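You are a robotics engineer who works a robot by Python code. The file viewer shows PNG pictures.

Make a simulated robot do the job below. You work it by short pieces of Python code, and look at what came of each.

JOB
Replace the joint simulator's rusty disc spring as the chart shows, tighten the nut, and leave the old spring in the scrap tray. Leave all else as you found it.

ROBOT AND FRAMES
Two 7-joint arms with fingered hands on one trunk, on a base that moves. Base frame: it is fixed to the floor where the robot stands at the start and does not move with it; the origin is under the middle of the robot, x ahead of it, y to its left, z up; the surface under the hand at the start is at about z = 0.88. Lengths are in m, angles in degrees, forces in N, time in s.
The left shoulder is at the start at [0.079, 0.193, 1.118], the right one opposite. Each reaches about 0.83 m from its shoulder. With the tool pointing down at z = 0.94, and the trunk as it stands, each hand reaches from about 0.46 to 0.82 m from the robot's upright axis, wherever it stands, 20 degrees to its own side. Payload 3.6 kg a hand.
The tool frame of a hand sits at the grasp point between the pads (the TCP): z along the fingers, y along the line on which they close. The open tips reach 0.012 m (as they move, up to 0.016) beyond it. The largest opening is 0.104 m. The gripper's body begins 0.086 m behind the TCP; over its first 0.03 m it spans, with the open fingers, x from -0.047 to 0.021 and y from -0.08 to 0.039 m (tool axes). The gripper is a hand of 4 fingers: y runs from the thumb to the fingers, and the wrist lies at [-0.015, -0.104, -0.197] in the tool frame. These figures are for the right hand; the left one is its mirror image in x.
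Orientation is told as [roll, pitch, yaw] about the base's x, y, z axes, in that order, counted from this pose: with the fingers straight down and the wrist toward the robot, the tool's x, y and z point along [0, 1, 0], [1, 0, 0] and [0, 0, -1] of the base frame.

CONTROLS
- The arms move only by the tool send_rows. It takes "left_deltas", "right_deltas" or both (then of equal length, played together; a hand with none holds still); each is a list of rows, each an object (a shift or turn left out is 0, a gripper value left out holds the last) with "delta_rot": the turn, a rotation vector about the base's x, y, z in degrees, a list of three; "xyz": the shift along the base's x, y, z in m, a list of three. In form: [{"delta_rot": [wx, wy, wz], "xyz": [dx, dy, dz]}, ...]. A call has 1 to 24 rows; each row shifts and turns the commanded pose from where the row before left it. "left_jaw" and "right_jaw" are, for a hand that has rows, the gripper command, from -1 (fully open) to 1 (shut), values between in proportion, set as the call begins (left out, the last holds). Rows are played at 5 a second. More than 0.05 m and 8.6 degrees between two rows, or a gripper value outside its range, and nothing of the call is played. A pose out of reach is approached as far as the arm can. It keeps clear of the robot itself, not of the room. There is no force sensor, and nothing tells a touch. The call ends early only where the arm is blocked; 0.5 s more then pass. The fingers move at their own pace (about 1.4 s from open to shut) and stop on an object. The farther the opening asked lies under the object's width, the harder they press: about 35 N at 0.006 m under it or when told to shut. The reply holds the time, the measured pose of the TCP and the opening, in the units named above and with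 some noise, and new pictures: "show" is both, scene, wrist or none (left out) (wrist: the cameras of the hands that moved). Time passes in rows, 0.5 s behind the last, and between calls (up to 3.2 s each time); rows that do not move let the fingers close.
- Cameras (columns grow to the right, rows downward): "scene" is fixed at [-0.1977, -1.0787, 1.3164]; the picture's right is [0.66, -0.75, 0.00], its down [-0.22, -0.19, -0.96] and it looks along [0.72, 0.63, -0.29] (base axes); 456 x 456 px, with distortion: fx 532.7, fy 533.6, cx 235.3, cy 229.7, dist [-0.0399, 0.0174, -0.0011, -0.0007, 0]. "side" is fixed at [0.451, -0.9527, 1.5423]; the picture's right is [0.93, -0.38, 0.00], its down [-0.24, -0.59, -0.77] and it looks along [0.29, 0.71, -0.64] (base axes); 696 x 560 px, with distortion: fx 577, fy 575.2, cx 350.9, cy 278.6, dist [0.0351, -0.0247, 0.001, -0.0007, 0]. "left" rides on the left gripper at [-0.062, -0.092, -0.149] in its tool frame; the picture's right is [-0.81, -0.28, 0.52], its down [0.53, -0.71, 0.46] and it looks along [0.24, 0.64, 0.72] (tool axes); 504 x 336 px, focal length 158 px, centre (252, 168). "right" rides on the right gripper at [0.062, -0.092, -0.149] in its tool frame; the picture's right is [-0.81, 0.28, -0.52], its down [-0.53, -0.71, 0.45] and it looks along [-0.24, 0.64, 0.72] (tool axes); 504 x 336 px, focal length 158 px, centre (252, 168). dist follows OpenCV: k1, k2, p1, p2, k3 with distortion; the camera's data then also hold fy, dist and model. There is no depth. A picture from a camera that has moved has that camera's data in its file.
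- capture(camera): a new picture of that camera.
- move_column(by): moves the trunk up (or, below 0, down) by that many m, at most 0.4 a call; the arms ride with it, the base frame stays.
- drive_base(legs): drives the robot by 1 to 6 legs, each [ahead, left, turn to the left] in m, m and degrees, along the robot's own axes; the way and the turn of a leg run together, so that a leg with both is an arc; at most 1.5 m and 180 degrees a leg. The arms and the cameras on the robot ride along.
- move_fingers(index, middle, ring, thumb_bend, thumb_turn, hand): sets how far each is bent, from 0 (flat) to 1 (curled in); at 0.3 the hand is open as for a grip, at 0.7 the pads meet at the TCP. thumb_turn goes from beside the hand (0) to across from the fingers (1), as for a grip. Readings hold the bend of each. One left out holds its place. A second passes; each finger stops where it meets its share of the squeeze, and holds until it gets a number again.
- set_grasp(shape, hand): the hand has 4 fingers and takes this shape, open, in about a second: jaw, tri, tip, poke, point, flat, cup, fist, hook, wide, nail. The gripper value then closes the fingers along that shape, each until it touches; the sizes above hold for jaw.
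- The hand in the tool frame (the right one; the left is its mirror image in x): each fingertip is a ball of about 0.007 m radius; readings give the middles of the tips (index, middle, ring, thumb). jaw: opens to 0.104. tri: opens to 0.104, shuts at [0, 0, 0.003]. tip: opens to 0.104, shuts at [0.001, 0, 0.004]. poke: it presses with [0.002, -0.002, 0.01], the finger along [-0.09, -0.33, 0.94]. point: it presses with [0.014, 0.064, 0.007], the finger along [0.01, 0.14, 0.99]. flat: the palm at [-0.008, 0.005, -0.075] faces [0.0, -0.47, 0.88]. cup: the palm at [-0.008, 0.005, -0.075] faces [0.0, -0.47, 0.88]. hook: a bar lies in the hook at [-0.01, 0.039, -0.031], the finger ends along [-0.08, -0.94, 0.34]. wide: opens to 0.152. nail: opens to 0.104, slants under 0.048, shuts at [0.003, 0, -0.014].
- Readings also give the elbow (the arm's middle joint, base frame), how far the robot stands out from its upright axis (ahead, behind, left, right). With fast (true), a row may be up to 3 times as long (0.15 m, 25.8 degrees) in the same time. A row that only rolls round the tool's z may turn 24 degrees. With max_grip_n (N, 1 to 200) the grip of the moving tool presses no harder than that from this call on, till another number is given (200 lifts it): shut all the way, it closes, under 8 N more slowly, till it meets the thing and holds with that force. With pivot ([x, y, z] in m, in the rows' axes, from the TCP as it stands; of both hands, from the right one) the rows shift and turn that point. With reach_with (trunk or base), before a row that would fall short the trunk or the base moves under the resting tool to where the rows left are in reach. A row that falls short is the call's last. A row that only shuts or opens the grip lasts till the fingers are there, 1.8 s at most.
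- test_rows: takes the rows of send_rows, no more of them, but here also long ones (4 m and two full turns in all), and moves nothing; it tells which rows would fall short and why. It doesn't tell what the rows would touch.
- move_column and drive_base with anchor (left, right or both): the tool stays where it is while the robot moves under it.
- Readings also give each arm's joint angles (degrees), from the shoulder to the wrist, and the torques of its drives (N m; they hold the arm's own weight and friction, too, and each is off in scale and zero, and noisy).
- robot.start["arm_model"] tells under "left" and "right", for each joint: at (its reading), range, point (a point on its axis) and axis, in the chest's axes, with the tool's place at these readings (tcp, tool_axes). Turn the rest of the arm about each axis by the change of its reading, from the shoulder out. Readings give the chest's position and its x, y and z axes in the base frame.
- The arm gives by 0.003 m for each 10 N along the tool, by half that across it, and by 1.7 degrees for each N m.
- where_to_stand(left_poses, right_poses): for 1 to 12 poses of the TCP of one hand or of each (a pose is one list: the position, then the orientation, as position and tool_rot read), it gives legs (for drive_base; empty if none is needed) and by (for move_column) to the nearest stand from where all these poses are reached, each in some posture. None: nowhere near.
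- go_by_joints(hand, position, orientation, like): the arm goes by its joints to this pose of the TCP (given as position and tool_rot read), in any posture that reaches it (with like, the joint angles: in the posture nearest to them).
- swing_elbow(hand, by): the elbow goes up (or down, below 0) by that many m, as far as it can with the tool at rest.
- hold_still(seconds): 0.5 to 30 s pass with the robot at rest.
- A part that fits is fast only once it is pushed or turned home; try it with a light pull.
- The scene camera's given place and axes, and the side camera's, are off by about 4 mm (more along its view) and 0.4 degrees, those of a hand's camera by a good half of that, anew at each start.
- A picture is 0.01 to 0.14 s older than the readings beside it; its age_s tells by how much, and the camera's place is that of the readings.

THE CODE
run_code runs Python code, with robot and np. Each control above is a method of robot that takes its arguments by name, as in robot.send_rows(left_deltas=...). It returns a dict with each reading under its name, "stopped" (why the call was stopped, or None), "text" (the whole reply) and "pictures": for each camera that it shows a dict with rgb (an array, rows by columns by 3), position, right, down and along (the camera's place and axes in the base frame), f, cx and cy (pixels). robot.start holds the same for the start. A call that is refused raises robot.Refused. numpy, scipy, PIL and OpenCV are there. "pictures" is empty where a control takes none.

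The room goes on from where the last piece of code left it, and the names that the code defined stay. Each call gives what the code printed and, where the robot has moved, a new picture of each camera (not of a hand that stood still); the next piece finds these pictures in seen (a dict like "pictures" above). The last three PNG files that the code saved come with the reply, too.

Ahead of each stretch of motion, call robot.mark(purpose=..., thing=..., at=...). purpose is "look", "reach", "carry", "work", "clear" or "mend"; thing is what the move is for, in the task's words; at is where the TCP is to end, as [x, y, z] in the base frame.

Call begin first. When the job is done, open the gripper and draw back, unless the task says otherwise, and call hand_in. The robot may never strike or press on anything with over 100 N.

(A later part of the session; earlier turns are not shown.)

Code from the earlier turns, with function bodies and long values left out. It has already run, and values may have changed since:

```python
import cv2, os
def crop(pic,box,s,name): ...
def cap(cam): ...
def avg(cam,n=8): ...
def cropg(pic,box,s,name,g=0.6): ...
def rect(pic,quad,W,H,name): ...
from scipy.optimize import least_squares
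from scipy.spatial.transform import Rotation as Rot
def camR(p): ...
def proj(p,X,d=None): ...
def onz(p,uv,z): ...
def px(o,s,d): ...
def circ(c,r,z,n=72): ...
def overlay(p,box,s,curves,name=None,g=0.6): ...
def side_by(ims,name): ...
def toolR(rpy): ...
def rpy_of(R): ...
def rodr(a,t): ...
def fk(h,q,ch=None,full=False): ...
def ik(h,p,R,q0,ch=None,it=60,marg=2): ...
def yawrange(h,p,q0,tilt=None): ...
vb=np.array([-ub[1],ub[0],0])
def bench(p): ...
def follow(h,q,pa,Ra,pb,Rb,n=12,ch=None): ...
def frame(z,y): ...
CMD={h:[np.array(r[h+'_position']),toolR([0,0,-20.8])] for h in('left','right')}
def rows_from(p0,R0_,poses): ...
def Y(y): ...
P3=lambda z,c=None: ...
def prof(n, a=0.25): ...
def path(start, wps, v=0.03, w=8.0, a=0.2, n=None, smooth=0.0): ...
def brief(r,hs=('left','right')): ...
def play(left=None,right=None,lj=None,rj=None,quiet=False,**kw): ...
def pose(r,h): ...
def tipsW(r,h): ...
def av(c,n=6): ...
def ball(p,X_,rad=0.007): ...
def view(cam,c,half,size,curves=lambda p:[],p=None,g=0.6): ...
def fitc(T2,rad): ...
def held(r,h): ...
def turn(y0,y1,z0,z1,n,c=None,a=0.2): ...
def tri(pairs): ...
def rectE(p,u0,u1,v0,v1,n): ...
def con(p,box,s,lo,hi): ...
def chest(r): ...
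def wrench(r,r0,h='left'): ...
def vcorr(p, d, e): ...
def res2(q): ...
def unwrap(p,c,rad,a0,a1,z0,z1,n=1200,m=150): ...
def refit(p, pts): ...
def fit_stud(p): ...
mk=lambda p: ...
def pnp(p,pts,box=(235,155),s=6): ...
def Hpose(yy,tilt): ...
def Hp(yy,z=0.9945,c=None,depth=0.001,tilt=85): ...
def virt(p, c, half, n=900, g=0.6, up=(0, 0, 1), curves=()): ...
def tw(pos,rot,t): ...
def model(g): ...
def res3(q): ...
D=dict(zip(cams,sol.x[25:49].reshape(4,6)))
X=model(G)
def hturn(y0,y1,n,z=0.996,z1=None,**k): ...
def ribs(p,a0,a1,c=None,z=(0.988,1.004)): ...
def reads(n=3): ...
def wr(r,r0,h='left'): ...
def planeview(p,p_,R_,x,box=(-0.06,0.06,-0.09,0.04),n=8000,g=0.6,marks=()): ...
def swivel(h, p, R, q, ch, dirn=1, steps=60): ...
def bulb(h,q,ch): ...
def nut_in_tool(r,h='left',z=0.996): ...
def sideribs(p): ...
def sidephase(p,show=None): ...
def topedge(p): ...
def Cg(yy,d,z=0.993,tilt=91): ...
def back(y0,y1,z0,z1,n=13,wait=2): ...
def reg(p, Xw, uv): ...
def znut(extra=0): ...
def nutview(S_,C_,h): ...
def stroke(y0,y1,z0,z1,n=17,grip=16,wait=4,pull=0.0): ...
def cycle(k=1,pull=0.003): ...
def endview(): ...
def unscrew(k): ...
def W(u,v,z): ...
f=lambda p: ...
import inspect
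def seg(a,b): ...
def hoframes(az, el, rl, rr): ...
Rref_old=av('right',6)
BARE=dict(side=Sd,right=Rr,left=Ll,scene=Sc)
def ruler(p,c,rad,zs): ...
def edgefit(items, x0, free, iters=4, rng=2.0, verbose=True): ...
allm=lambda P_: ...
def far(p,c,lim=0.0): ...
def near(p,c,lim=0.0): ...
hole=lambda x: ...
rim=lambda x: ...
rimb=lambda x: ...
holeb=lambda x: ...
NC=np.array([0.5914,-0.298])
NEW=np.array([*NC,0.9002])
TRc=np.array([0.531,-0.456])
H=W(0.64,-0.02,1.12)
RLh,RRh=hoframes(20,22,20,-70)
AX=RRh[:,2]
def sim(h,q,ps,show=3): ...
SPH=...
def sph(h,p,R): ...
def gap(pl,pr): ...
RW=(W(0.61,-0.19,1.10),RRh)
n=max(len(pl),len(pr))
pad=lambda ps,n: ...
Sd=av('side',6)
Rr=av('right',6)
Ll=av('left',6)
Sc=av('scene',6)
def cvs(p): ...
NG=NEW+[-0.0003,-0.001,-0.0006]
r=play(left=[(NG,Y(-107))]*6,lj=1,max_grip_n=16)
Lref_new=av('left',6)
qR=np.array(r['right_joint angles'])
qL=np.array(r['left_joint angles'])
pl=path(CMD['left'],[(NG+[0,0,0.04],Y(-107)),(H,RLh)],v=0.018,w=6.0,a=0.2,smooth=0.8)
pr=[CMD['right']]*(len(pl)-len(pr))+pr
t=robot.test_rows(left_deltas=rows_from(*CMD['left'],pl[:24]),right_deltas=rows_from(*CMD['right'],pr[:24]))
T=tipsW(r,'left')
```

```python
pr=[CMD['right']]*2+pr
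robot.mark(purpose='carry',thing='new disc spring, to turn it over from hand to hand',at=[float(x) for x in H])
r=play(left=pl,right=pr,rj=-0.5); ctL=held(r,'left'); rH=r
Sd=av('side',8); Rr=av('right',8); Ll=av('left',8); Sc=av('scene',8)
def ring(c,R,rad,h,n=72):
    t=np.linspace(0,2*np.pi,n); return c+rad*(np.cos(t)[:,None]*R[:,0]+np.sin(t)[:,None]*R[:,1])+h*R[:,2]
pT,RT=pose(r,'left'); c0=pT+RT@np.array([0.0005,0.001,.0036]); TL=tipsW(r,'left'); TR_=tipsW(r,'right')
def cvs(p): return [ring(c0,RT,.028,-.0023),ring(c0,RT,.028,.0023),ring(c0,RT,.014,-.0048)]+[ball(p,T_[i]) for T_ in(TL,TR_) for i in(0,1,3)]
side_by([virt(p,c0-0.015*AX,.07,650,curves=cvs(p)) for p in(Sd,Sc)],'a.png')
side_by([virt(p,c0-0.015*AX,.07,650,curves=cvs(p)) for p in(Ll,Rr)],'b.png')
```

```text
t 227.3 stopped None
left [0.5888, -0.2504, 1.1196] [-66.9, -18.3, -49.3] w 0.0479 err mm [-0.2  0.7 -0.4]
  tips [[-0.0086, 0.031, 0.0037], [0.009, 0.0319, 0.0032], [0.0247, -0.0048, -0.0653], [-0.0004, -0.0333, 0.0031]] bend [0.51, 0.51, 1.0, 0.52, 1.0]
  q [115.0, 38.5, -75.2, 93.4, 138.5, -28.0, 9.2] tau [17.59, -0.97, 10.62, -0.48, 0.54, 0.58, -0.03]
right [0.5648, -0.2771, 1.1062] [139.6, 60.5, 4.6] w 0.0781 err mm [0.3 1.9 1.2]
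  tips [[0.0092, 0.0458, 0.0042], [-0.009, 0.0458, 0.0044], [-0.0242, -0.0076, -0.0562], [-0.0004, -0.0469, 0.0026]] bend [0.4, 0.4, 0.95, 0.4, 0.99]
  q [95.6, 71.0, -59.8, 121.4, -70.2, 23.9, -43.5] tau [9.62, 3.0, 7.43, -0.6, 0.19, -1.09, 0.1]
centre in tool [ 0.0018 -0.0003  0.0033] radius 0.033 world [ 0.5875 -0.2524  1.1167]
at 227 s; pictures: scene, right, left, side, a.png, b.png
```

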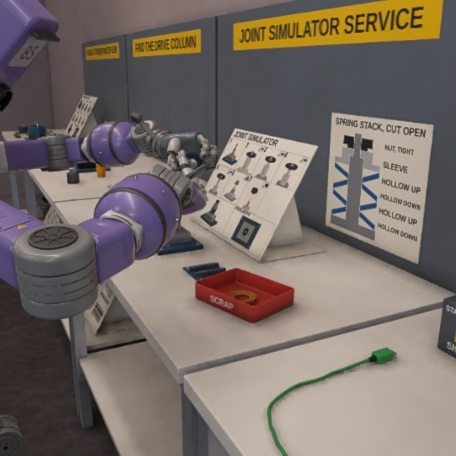

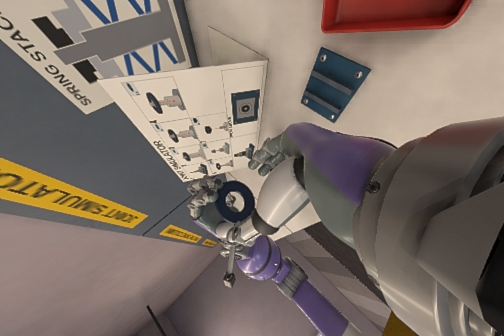

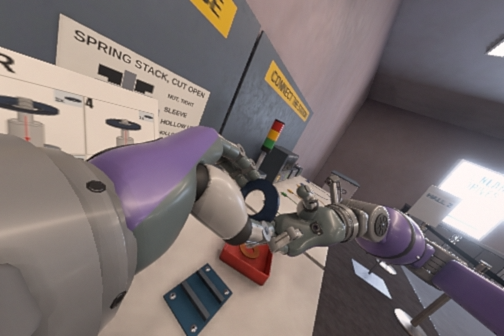

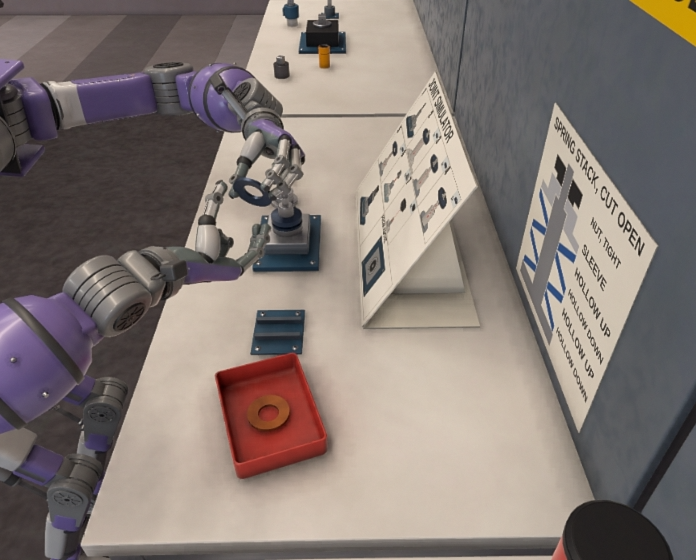

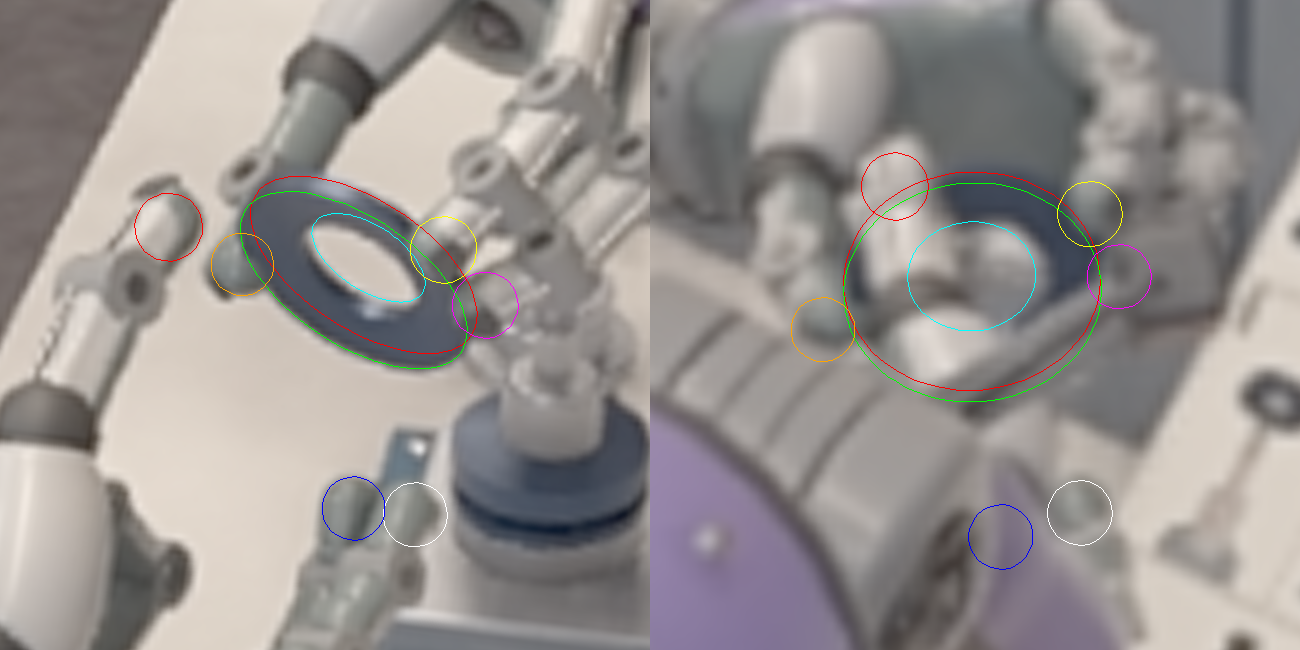

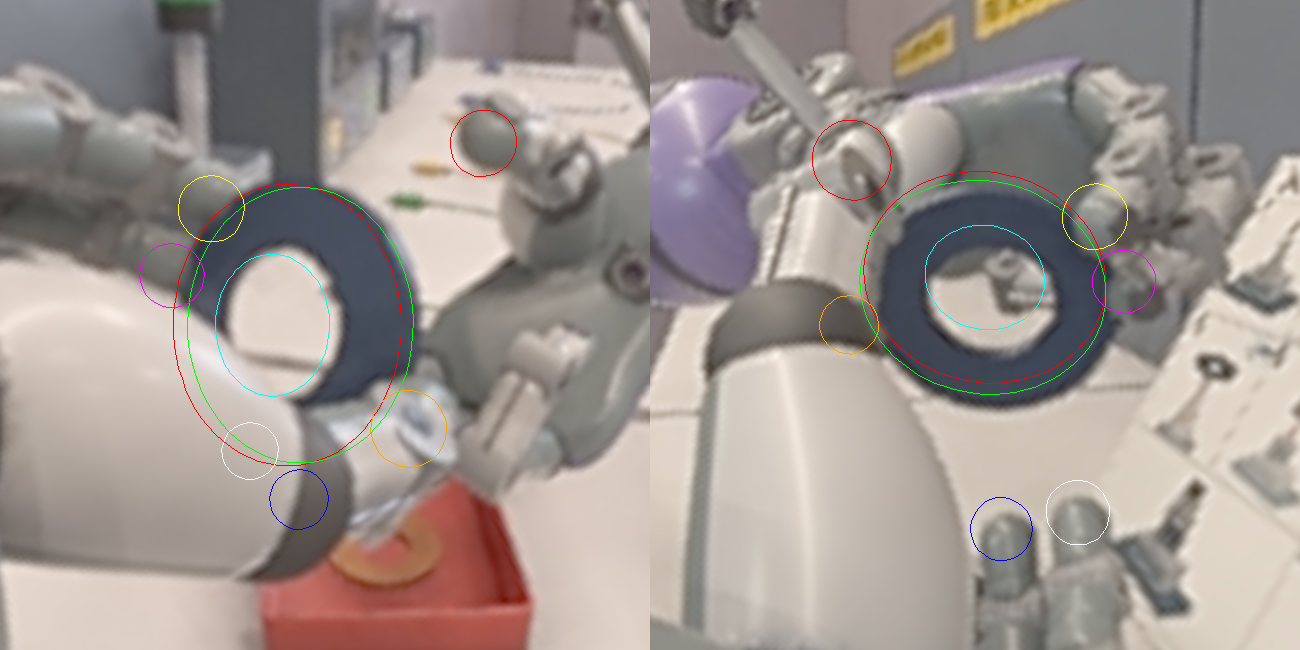

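```python
def sring(x,rad,h,R=None,c=None,n=90):
    R=RT if R is None else R; c=c0 if c is None else c
    Rr_=R@Rot.from_rotvec([x[3]*30,x[4]*30,0]).as_matrix(); return ring(c+R@x[:3],Rr_,rad,h,n)
def camside(p,c,R,sg,lim=0.0):
    d=p['position']-c; d=d-R[:,2]*(d@R[:,2]); d/=np.linalg.norm(d)
    return lambda P_: sg*((P_-c)@d)/np.linalg.norm((P_-c)-np.outer((P_-c)@R[:,2],R[:,2]),axis=1)>lim
def away(p,Ts,rad=0.011):
    def f(P_):
        uv=proj(p,P_); ok=np.ones(len(P_),bool)
        for T_ in Ts: ok&=np.linalg.norm(uv-proj(p,T_)[0],axis=1)>rad*p['f']/np.linalg.norm(T_-p['position'])
        return ok
    return f
def dark(p):
    def f(P_):
        uv=proj(p,P_); a=cv2.erode(p['f32'].mean(2),np.ones((5,5))); b=cv2.dilate(p['f32'].mean(2),np.ones((5,5)))
        i=(uv[:,1].astype(int),uv[:,0].astype(int)); return (a[i]<60)&(b[i]-a[i]>45)
    return f
AND=lambda *fs:(lambda P_:np.all([f(P_) for f in fs],0))
def spring_items(p,c,R,Ts,hs,wt=1):
    # hs=+1: hollow toward +z of R.  Silhouette edges of rim and hole as this camera sees them
    top=np.sign((p['position']-c)@R[:,2]); t=.0023; k=-hs*.0025; aw=AND(away(p,Ts),dark(p))
    return [(p,lambda x:sring(x,x[5],top*t,R,c),AND(camside(p,c,R,-1,0.05),aw),wt),(p,lambda x:sring(x,x[5],-top*t,R,c),AND(camside(p,c,R,1,0.05),aw),wt),
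            (p,lambda x:sring(x,x[6],k+top*t,R,c),AND(camside(p,c,R,1,0.3),aw),wt),(p,lambda x:sring(x,x[6],k-top*t,R,c),AND(camside(p,c,R,-1,0.3),aw),wt)]
Ts=[TL[0],TL[1],TL[3],TR_[3]]
x0=[0,0,0,0,0,.028,.0142]
for nm,ps in [('side',[Sd]),('side+left',[Sd,Ll]),('side+scene',[Sd,Sc]),('side+right',[Sd,Rr]),('all',[Sd,Ll,Rr,Sc])]:
    print(nm,end=' '); x=edgefit(sum([spring_items(p,c0,RT,Ts,1) for p in ps],[]),x0,[0,1,2,3,4,5,6] if len(ps)>1 else [1,2,3,4,5,6],rng=2.2); print('   tilt',np.degrees(x[3:5]*30).round(1))
def cvs(p): return [sring(x,x[5],-.0023),sring(x,x[5],.0023),sring(x,x[6],-.0048),sring(x,x[6],-.0002)]
side_by([virt(p,c0,.04,460,curves=cvs(p)) for p in(Sd,Ll,Rr)],'a.png')
print('view dirs in left tool',[(RT.T@(p['position']-c0)/np.linalg.norm(p['position']-c0)).round(2) for p in(Sd,Sc,Ll,Rr)])
```

```text
side [ 0.     -0.0003  0.      0.     -0.0003  0.0285  0.0151] rms 0.23 [31, 9, 25, 34]
   tilt [ 0.  -0.5]
side+left [-0.0004 -0.0004  0.0002  0.0003  0.      0.0289  0.0155] rms 0.43 [30, 14, 24, 34, 3, 24, 37, 21]
   tilt [0.5 0. ]
side+scene [-0.0022  0.0027  0.0022 -0.0001 -0.0006  0.0278  0.0149] rms 0.73 [28, 14, 31, 27, 10, 9, 26, 23]
   tilt [-0.2 -1. ]
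side+right [ 0.0027 -0.0027 -0.0021  0.      0.0001  0.0291  0.0154] rms 0.73 [33, 10, 19, 39, 25, 8, 14, 24]
   tilt [0.  0.2]
all [-0.0003 -0.0003  0.0003  0.0002  0.      0.0289  0.0155] rms 0.78 [30, 11, 25, 33, 3, 23, 36, 21, 15, 9, 11, 18, 12, 5, 24, 19]
   tilt [0.4 0. ]
view dirs in left tool [array([-0.56,  0.67,  0.5 ]), array([-0.51,  0.15,  0.85]), array([-0.34, -0.49, -0.8 ]), array([-0.43,  0.29,  0.86])]
at 227 s; pictures: a.png
```

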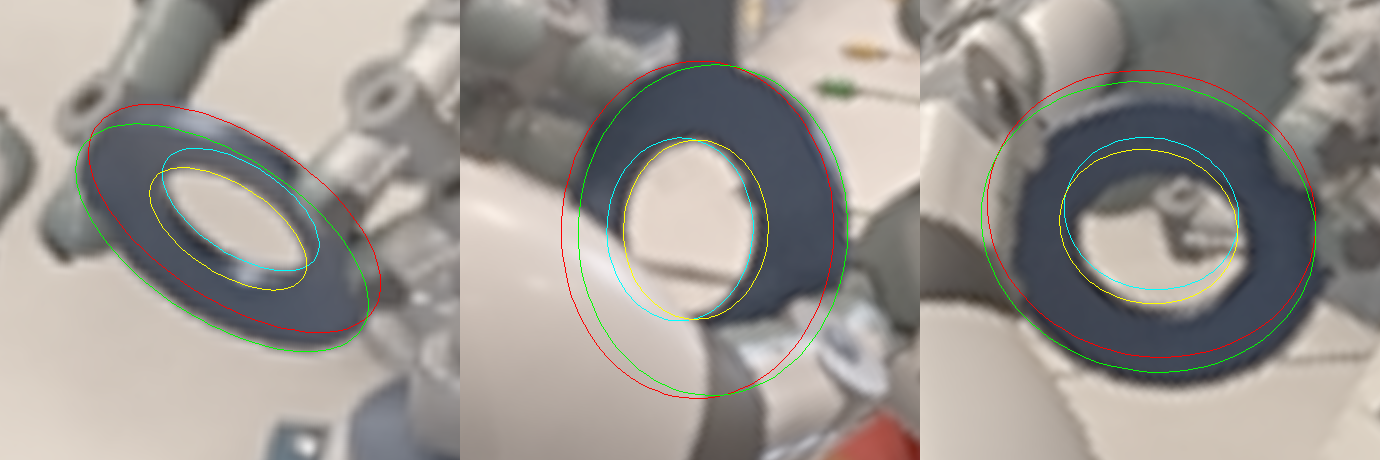

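```python
print(D); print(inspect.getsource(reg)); print(type(X), X if not isinstance(X,np.ndarray) else X.round(4))
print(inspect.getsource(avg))
R1=BARE['right']
side_by([overlay(R1,(130,110,340,336),3,[x_[None] for x_ in (X if isinstance(X,np.ndarray) else np.array(list(X.values())))]),overlay(Rr,(170,20,400,250),3,[x_[None] for x_ in (X if isinstance(X,np.ndarray) else np.array(list(X.values())))])],'a.png')
```

```text
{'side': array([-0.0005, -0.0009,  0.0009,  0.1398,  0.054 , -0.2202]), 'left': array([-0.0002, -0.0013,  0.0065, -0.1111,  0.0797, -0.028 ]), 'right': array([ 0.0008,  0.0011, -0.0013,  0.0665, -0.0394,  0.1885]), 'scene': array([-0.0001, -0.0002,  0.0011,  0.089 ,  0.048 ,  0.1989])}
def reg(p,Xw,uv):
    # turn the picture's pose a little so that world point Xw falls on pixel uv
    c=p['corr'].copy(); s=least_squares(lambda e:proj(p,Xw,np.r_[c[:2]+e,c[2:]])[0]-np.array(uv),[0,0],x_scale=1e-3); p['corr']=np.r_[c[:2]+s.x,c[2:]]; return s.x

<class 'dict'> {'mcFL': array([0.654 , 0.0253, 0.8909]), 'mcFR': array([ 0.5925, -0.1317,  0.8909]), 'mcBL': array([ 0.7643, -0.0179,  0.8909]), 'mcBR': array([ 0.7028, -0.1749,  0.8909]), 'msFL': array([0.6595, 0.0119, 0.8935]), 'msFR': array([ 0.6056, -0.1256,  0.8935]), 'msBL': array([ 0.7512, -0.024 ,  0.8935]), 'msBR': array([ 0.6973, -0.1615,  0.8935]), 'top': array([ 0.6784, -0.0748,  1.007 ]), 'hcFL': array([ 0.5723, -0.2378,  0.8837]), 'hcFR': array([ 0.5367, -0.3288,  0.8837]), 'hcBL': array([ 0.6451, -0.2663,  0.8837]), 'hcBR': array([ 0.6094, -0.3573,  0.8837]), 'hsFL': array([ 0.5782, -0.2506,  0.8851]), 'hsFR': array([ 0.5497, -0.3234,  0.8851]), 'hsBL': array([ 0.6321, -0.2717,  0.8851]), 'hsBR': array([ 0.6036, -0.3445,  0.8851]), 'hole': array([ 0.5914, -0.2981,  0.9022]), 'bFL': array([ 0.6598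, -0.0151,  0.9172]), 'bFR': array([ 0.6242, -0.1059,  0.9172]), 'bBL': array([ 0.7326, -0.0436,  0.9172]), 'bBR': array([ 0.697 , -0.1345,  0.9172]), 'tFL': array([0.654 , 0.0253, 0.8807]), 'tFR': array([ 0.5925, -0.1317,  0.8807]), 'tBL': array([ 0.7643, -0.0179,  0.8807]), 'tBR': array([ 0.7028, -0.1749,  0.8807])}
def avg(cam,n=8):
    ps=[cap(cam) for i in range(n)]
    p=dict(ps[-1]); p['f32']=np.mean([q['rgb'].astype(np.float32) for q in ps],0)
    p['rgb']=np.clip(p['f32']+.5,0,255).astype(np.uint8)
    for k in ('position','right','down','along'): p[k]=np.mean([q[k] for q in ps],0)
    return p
at 227 s; pictures: a.png
```

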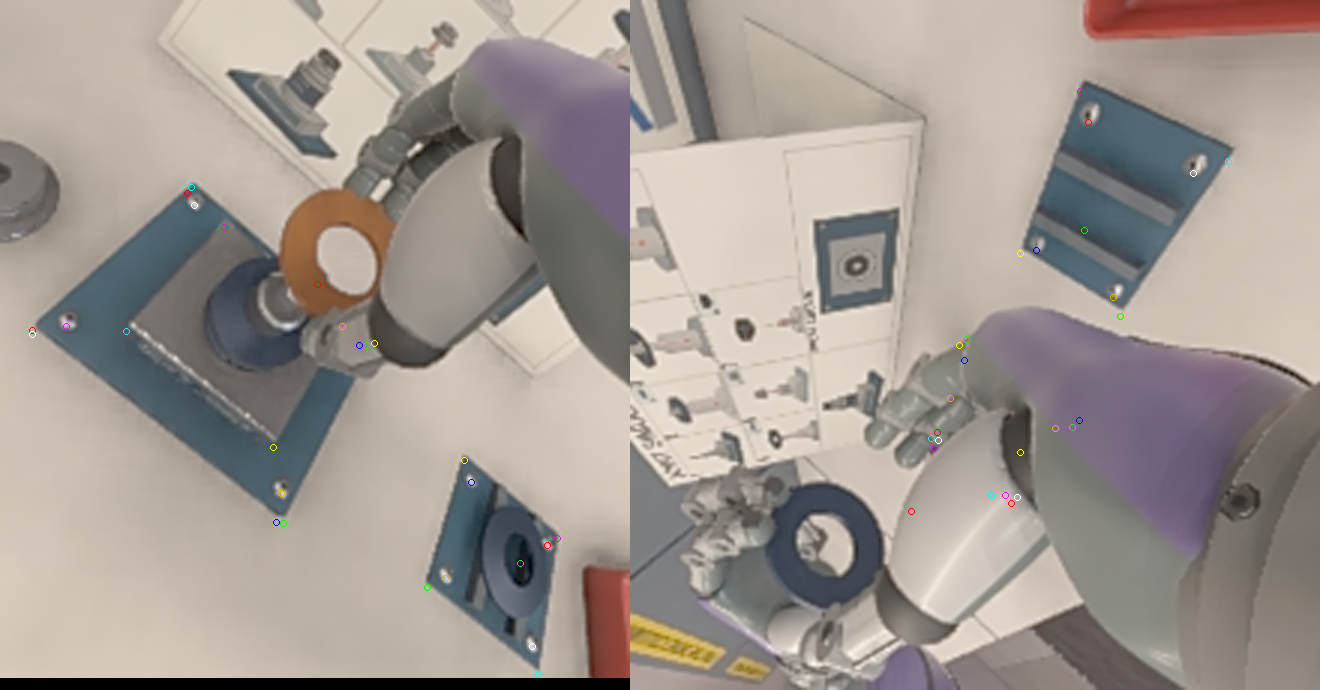

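```python
def screw(p,Xw):
    uv=proj(p,Xw)[0]; H_,W_=p['rgb'].shape[:2]
    if not(8<uv[0]<W_-8 and 8<uv[1]<H_-8): return None
    a=p['f32']; m=np.clip((a[...,0]+1)/(a[...,2]+1)-0.62,0,0.3)/0.3   # grey against the blue plate
    rad=0.0042*p['f']/np.linalg.norm(Xw-p['position']); best=None
    yy,xx=np.mgrid[:H_,:W_]+.5; sl=(slice(int(uv[1])-8,int(uv[1])+9),slice(int(uv[0])-8,int(uv[0])+9)); yy,xx,m=yy[sl],xx[sl],m[sl]
    for du in np.arange(-4,4.01,.1):
        for dv in np.arange(-4,4.01,.1):
            d=np.hypot(xx-uv[0]-du,yy-uv[1]-dv); wi=np.clip(rad+.5-d,0,1); wo=np.clip(rad+2.0-d,0,1)-wi
            s=(m*wi).sum()/wi.sum()-(m*wo).sum()/wo.sum()
            if best is None or s>best[0]: best=(s,uv+[du,dv])
    return best
OB=[]
for nm,p in [('bare',BARE['right']),('ref',Rref_old),('now',Rr)]:
    for k in X:
        if k[1]=='s':
            b=screw(p,X[k])
            if b and b[0]>0.35: OB.append((p,X[k],b[1],1.0)); print(nm,k,round(b[0],2),proj(p,X[k])[0].round(0),(b[1]-proj(p,X[k])[0]).round(1))
# spring centres: now (in the left hand), and the rusty one in the right hand
xr=edgefit(spring_items(Rr,c0,RT,Ts,1),[.002,-.002,0,0,0,.0285,.015],[0,1],rng=2.2); uvs=proj(Rr,c0+RT@xr[:3])[0]; print('spring',uvs-proj(Rr,c0)[0])
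OB.append((Rr,c0+RT@np.array([-.0004,-.0004,.0002]),uvs,1.5))
def res(d): return np.r_[np.concatenate([w_*(proj(p,X_,d)[0]-uv) for p,X_,uv,w_ in OB]),d[:3]/0.004*.4,d[3:]/0.4*.4]
s=least_squares(res,D['right'],x_scale=[1e-3]*3+[.1]*3,loss='soft_l1',f_scale=.5); print(s.x.round(4),s.fun.round(1))
```

```text
bare msFL 0.37 [152. 219.] [-1. -1.]
bare msFR 0.42 [224. 275.] [-0.7 -0.5]
bare msBL 0.49 [195. 179.] [ 0.1 -0.5]
bare hsFL 0.44 [279. 303.] [0.7 0. ]
bare hsBL 0.58 [287. 271.] [ 0.1 -0.4]
bare hsBR 0.39 [313. 292.] [-1.2 -1.5]
ref msFL 0.41 [157. 203.] [-1.1 -1.3]
ref msFR 0.43 [248. 276.] [ 0.8 -3.7]
ref msBL 0.49 [208. 158.] [-0.2 -0.8]
ref hsFL 0.48 [312. 310.] [1.2 1.3]
ref hsBL 0.48 [318. 271.] [1.2 0.7]
now hsFL 0.39 [331. 119.] [ 1.9 -2.6]
now hsBL 0.43 [305. 103.] [ 1.7 -2.5]
now hsBR 0.39 [323.  61.] [-0.6 -0.8]
[0.0049 0.0002 0.     0.     0.     0.0285 0.015 ] rms 0.56 [39, 14, 21, 44]
spring [ 1.1038 -3.1841]
[-0.0007  0.0039  0.0014  0.0053 -0.1879  0.2138] [ 0.2 -0.1  0.8  0.2 -0.3 -0.7 -0.1 -0.   0.4  0.1  1.9  1.3  0.3 -0.4 -0.2  3.2  0.2 -1.  -0.  -1.4 -0.2 -1.2 -0.9  0.9 -0.9  0.7  1.9 -1.9 -0.7  3.  -0.1
  0.4  0.1  0.  -0.2  0.2]
at 227 s; pictures: none, as the robot has not moved
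```

```python
cS=c0+RT@np.array([-.0003,-.0004,.0001]); eR=np.array(rH['right_position'])-CMD['right'][0]
tgt=cS-RRh@np.array([0,-0.0008,0.0036])-0.7*eR; print(tgt, RRh.T@(tgt-CMD['right'][0]), np.degrees(np.arccos(-RT[:,2]@pose(rH,'right')[1][:,2])))
pr=path(CMD['right'],[(tgt,RRh)],v=0.008,a=0.4)
robot.mark(purpose='reach',thing='new disc spring in the left hand',at=[float(x) for x in tgt])
r=play(right=pr); brief(r,['left'])
def look4():
    global Sd,Rr,Ll,Sc
    Sd=av('side',8); Rr=av('right',8); Ll=av('left',8); Sc=av('scene',8)
look4(); TL=tipsW(r,'left'); TR_=tipsW(r,'right'); pT,RT=pose(r,'left'); c0=pT+RT@np.array([0.0002,0.0006,.0037])
print('right tips about the spring',((TR_[[0,1,3]]-c0)@RRh*1000).round(1))
def cvs(p): return [ring(c0,RT,.0285,-.0023),ring(c0,RT,.0285,.0023),ring(c0,RT,.015,-.0048)]+[ball(p,T_[i]) for T_ in(TL,TR_) for i in(0,1,3)]
side_by([virt(p,c0,.065,650,curves=cvs(p)) for p in(Sd,Sc)],'a.png')
side_by([virt(p,c0,.065,650,curves=cvs(p)) for p in(Ll,Rr)],'b.png')
```

```text
[ 0.585  -0.2572  1.1154] [0.0004 0.0018 0.0316] 0.6043265405291629
t 229.0 stopped None
right [0.5852, -0.2567, 1.1148] [139.7, 60.7, 4.6] w 0.0781 err mm [ 0.2  0.5 -0.6]
  tips [[0.0092, 0.0458, 0.0042], [-0.009, 0.0458, 0.0044], [-0.0242, -0.0076, -0.0562], [-0.0004, -0.0469, 0.0026]] bend [0.4, 0.4, 0.95, 0.4, 0.99]
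  q [100.4, 65.6, -62.9, 120.1, -80.9, 24.5, -32.0] tau [10.69, 2.15, 7.67, -0.33, 0.07, -1.1, 0.16]
t 229.0 stopped None
left [0.5887, -0.2504, 1.1197] [-66.9, -18.3, -49.3] w 0.0479 err mm [-0.3  0.7 -0.3]
  tips [[-0.0086, 0.031, 0.0037], [0.009, 0.0319, 0.0032], [0.0247, -0.0048, -0.0653], [-0.0004, -0.0333, 0.0031]] bend [0.51, 0.51, 1.0, 0.52, 1.0]
  q [115.0, 38.5, -75.2, 93.4, 138.5, -28.0, 9.2] tau [17.37, -0.88, 10.32, -0.71, 0.49, 0.63, 0.0]
right tips about the spring [[  9.3  47.9  -0.5]
 [ -8.9  47.9  -0.3]
 [ -0.1 -44.8  -2. ]]
at 229 s; pictures: scene, right, side, a.png, b.png
```

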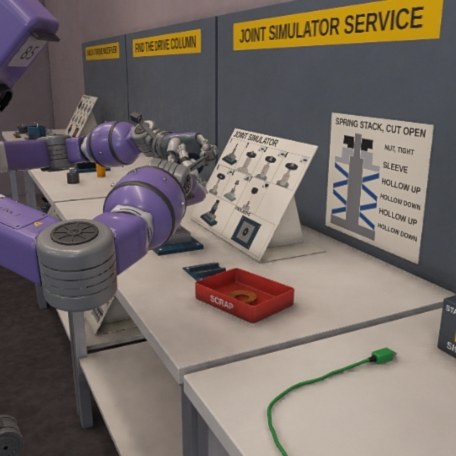

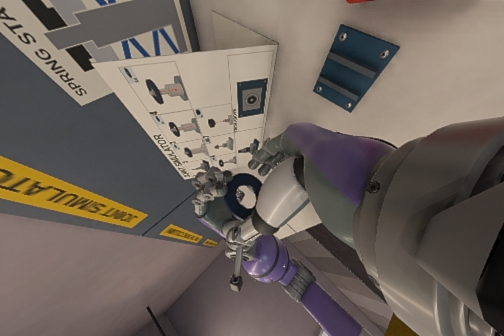

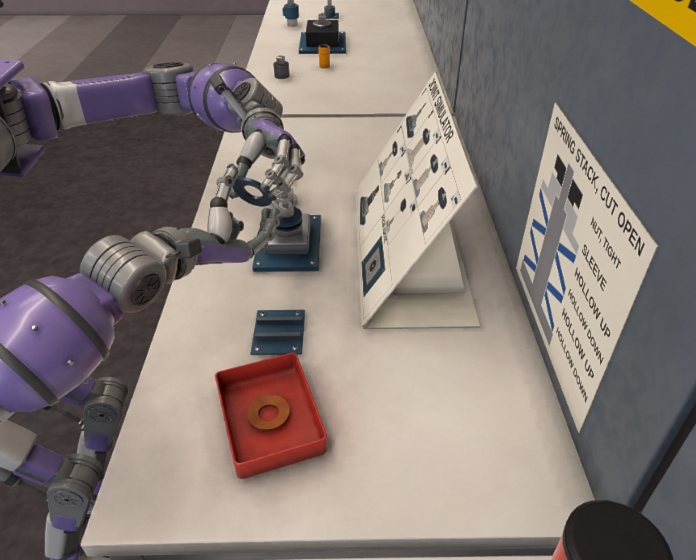

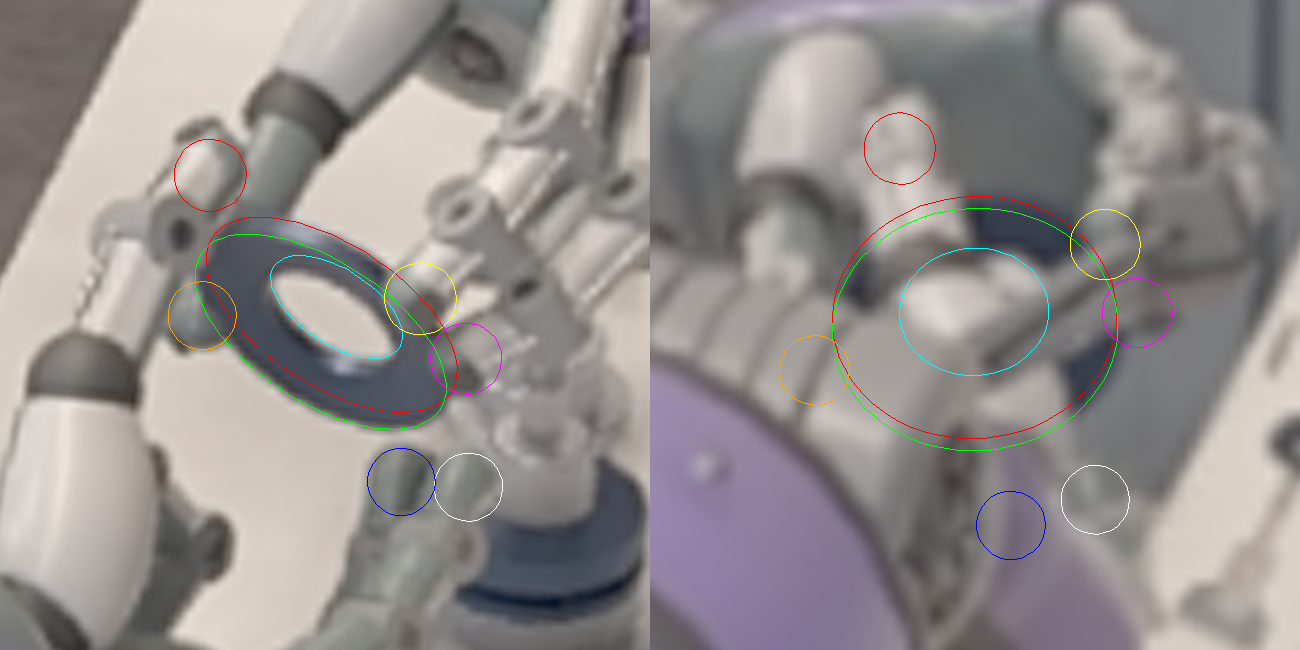

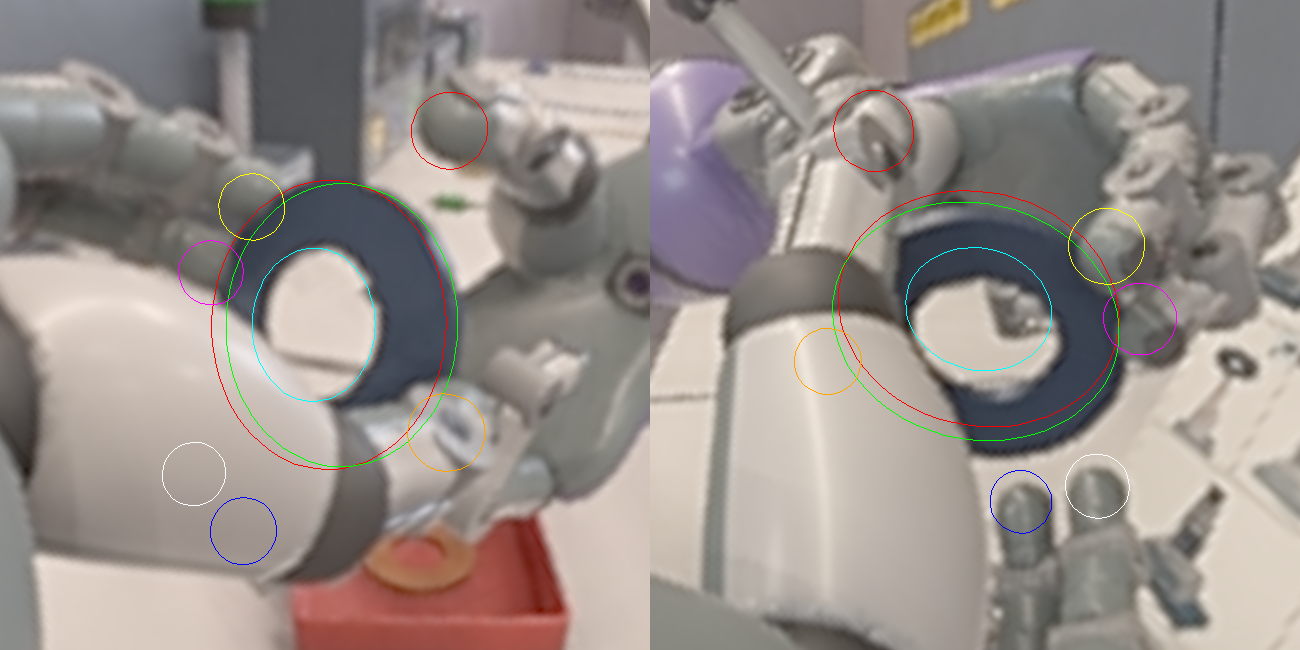

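```python
tgt=CMD['right'][0]+RRh@np.array([0,-0.0008,0.0008])
r=play(right=[(tgt,RRh)]*6,rj=1,max_grip_n=16); brief(r,['left']); ctR=held(r,'right')
look4(); TL=tipsW(r,'left'); TR_=tipsW(r,'right'); pT,RT=pose(r,'left'); c0=pT+RT@np.array([0.0002,0.0006,.0037])
print('right tips about the spring',((TR_[[0,1,3]]-c0)@RRh*1000).round(1))
side_by([virt(p,c0,.055,650,curves=cvs(p)) for p in(Sd,Ll)],'a.png')
side_by([virt(p,c0,.055,650) for p in(Sd,Ll)],'b.png')
side_by([overlay(p,(205,150,295,240),7,[]) for p in(BARE['right'],Rr)],'c.png')
```

```text
t 230.7 stopped None
right [0.586, -0.2562, 1.1167] [139.7, 60.7, 4.5] w 0.0498 err mm [0.9 0.5 0.3]
  tips [[0.0089, 0.0314, 0.0043], [-0.0084, 0.0317, 0.0031], [-0.0254, -0.0073, -0.0595], [-0.0003, -0.0333, 0.0029]] bend [0.51, 0.51, 0.97, 0.51, 1.0]
  q [100.6, 65.5, -62.9, 120.1, -81.1, 24.6, -31.7] tau [10.22, 1.9, 7.26, -0.49, 0.22, -1.13, 0.1]
t 230.7 stopped None
left [0.5885, -0.2505, 1.1196] [-66.9, -18.3, -49.3] w 0.0478 err mm [-0.5  0.6 -0.4]
  tips [[-0.0098, 0.0302, 0.0044], [0.009, 0.0319, 0.0032], [0.0247, -0.0048, -0.0653], [-0.0004, -0.0333, 0.0031]] bend [0.51, 0.51, 1.0, 0.52, 1.0]
  q [115.0, 38.5, -75.2, 93.4, 138.5, -28.0, 9.2] tau [17.39, 0.03, 10.61, -0.75, 0.48, 0.7, 0.03]
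centre in tool [-0.0003 -0.0003  0.0033] radius 0.033 world [ 0.5877 -0.2537  1.1181]
right tips about the spring [[  9.9  32.3   1.4]
 [ -7.4  32.6   0.2]
 [  0.8 -32.4   0.1]]
at 231 s; pictures: scene, right, side, a.png, b.png, c.png
```

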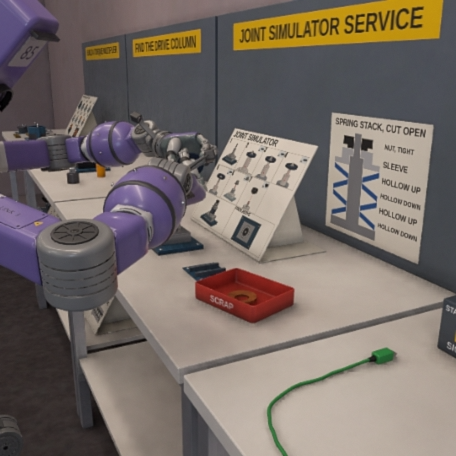

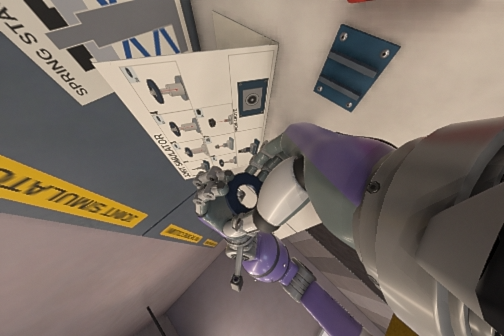

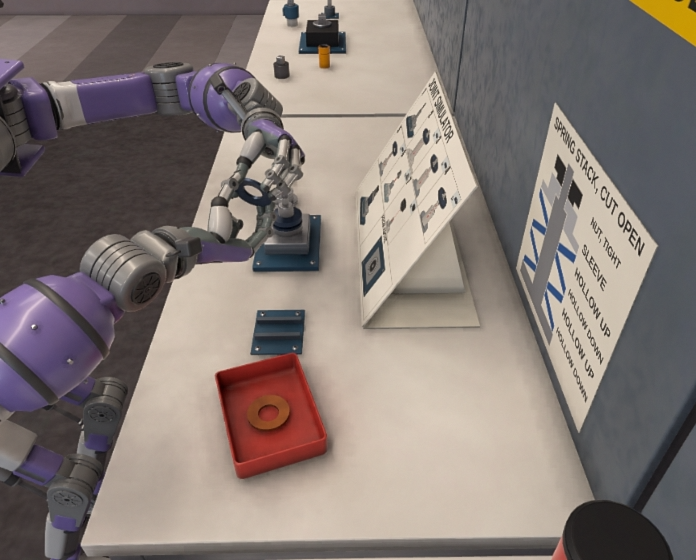

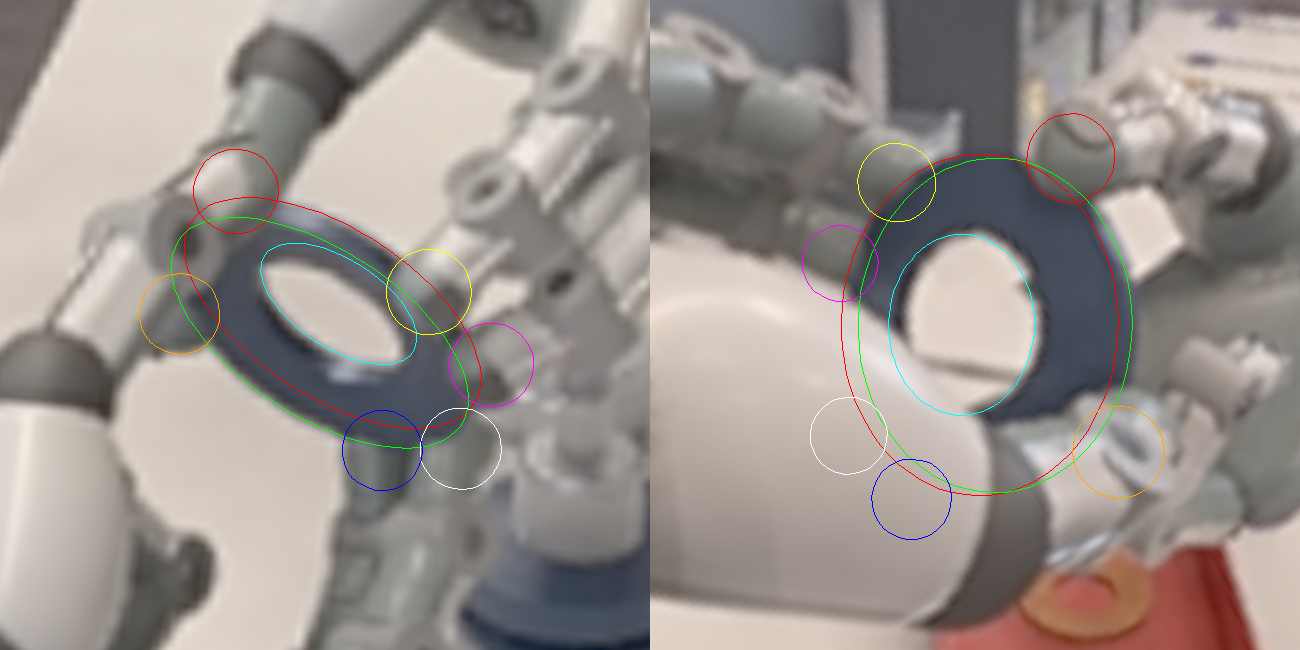

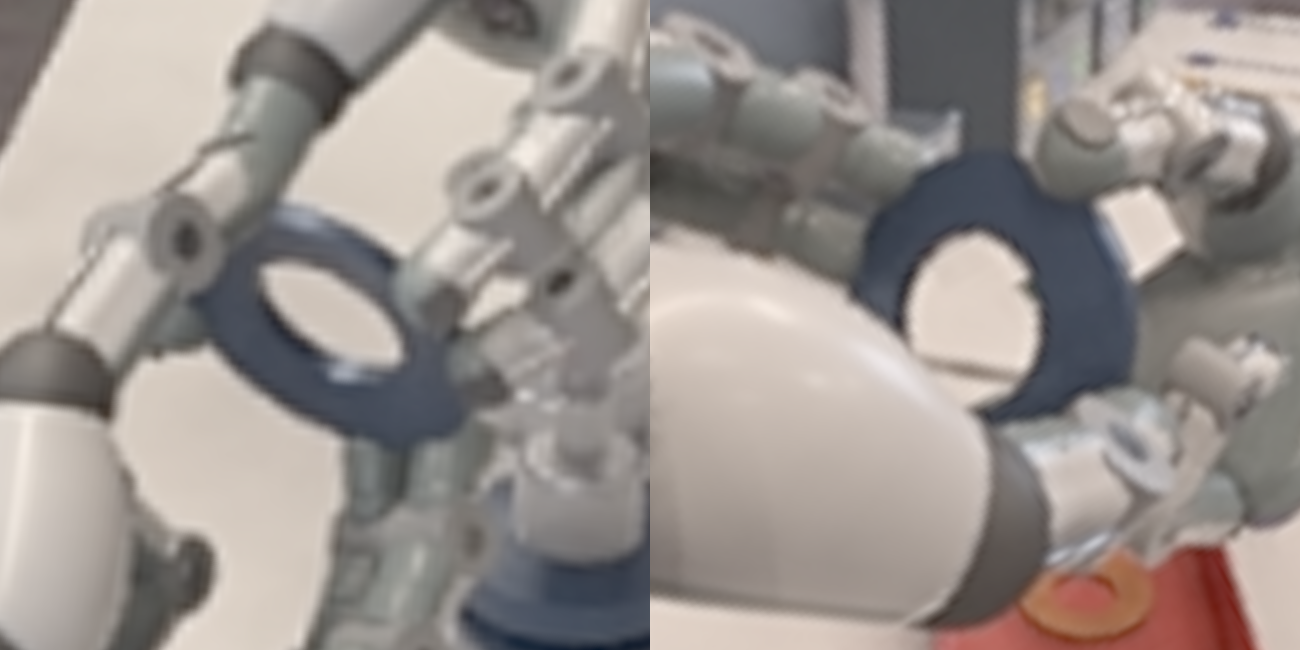

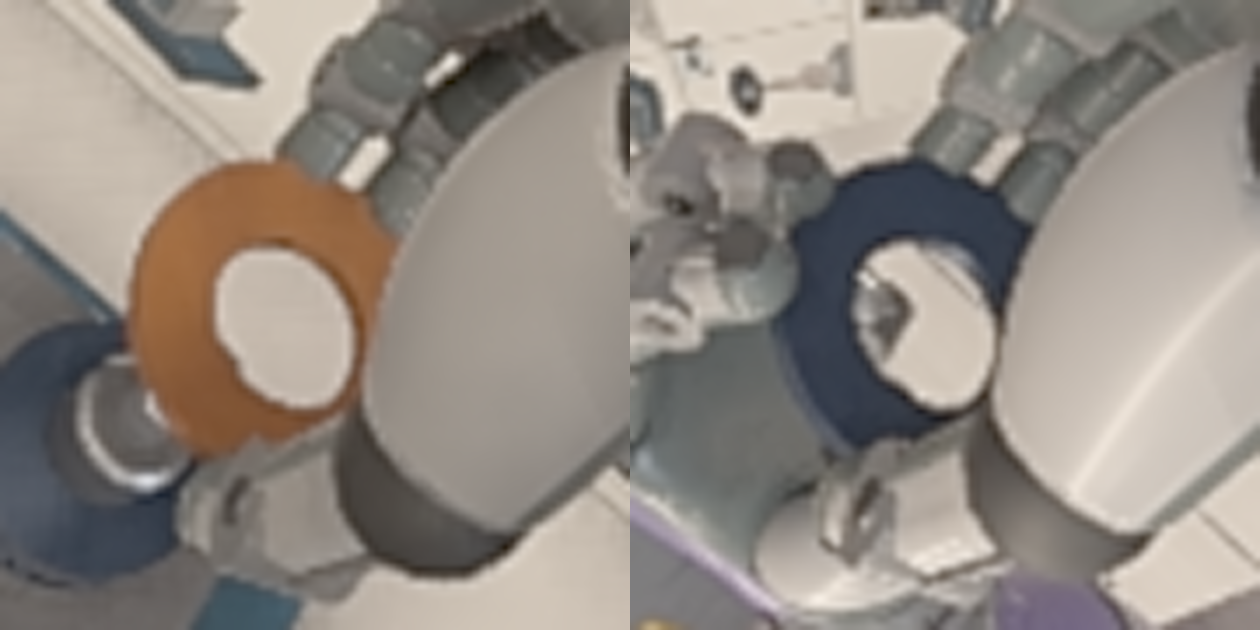

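```python
ch=chest(r); qR=np.array(r['right_joint angles']); qL=np.array(r['left_joint angles'])
LW=(W(0.62,0.39,1.04),Y(-40))
pl=[CMD['left']]*3+path(CMD['left'],[(H+0.05*AX,RLh),LW],v=0.03,w=6.5,a=0.25,smooth=0.8)
pr=[CMD['right']]*7+path(CMD['right'],[(P3(1.06)-0.02*vb,Y(-10)),(P3(1.03),Y(-10))],v=0.02,w=7.5,a=0.2,smooth=1.0)
print(len(pl),len(pr),gap(pl,pr)); q1=sim('left',qL,pl,4); q2=sim('right',qR,pr,3)
n=len(pr); t=robot.test_rows(left_deltas=rows_from(*CMD['left'],pad(pl,n)[n-24:]),right_deltas=rows_from(*CMD['right'],pr[n-24:])); print(t['text'])
```

```text
23 33 [0.037 0.037 0.037 0.038 0.041 0.047 0.056 0.063 0.071 0.083 0.098 0.114 0.131 0.148 0.166 0.185 0.204 0.223 0.239 0.249 0.251 0.247 0.239 0.227 0.204 0.179
 0.154 0.13  0.114 0.107 0.102 0.099 0.098]
l 0 [ 0.64 -0.02  1.12] [115.  39. -75.  94. 138. -28.   9.] 0.0 [array([0.56, 0.29, 1.13]), array([0.43, 0.41, 1.1 ])]
l 4 [ 0.644 -0.01   1.124] [115.  40. -74.  93. 139. -30.   8.] 0.0001 [array([0.56, 0.3 , 1.13]), array([0.43, 0.41, 1.1 ])]
l 8 [0.651 0.072 1.126] [120.  49. -75.  92. 137. -40.  10.] 0.0 [array([0.54, 0.36, 1.16]), array([0.4 , 0.45, 1.12])]
l 12 [0.64  0.183 1.096] [130.  61. -82.  96. 124. -53.  13.] 0.0 [array([0.5 , 0.42, 1.2 ]), array([0.34, 0.5 , 1.15])]
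l 16 [0.629 0.293 1.066] [137.  70. -86.  99. 109. -64.  11.] 0.0 [array([0.46, 0.46, 1.21]), array([0.3 , 0.52, 1.16])]
l 20 [0.621 0.379 1.043] [139.  75. -89. 101.  95. -70.   8.] 0.0 [array([0.43, 0.48, 1.21]), array([0.27, 0.53, 1.15])]
l 22 [0.62 0.39 1.04] [139.  76. -89. 101.  93. -70.   7.] 0.0 [array([0.43, 0.48, 1.21]), array([0.27, 0.53, 1.15])]
r 0 [ 0.638 -0.027  1.116] [101.  66. -63. 120. -82.  24. -31.] 0.0 [array([ 0.45, -0.3 ,  1.11]), array([ 0.32, -0.42,  1.08])]
r 3 [ 0.638 -0.027  1.116] [101.  66. -63. 120. -82.  24. -31.] 0.0 [array([ 0.45, -0.3 ,  1.11]), array([ 0.32, -0.42,  1.08])]
r 6 [ 0.638 -0.027  1.116] [101.  66. -63. 120. -82.  24. -31.] 0.0 [array([ 0.45, -0.3 ,  1.11]), array([ 0.32, -0.42,  1.08])]
r 9 [ 0.639 -0.018  1.114] [102.  64. -63. 118. -79.  29. -38.] 0.0 [array([ 0.46, -0.3 ,  1.11]), array([ 0.33, -0.42,  1.08])]
r 12 [0.642 0.006 1.106] [107.  57. -63. 112. -79.  42. -53.] 0.0 [array([ 0.49, -0.28,  1.13]), array([ 0.36, -0.4 ,  1.08])]
r 15 [0.646 0.035 1.097] [114.  48. -66. 105. -82.  55. -67.] 0.0 [array([ 0.52, -0.24,  1.16]), array([ 0.4 , -0.36,  1.1 ])]
r 18 [0.649 0.064 1.088] [122.  39. -70.  99. -87.  65. -79.] 0.0 [array([ 0.54, -0.19,  1.19]), array([ 0.44, -0.32,  1.13])]
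r 21 [0.652 0.093 1.079] [129.  29. -75.  93. -93.  73. -90.] 0.0 [array([ 0.55, -0.13,  1.22]), array([ 0.46, -0.27,  1.16])]
r 24 [0.656 0.122 1.071] [ 134.   19.  -81.   88.  -99.   78. -101.] 0.0 [array([ 0.55, -0.06,  1.24]), array([ 0.47, -0.22,  1.19])]
r 27 [0.659 0.151 1.061] [ 139.    8.  -87.   83. -105.   81. -111.] 0.0 [array([0.54, 0.  , 1.24]), array([ 0.47, -0.16,  1.21])]
r 30 [0.66  0.173 1.036] [ 138.    4.  -89.   81. -109.   80. -111.] 0.0001 [array([0.54, 0.03, 1.23]), array([ 0.47, -0.14,  1.21])]
r 32 [0.66  0.177 1.03 ] [ 137.    3.  -90.   80. -109.   79. -111.] 0.0 [array([0.54, 0.03, 1.22]), array([ 0.48, -0.13,  1.2 ])]
every row is in reach
left fingertips at the last pose, as now bent (base frame): [[0.736, 0.11, 1.037], [0.749, 0.124, 1.037], [0.731, 0.16, 1.107], [0.693, 0.159, 1.038]]
right fingertips at the last pose, as now bent (base frame): [[0.712, -0.07, 1.026], [0.709, -0.087, 1.026], [0.668, -0.097, 1.089], [0.646, -0.068, 1.027]]
at 231 s; pictures: scene, side
```

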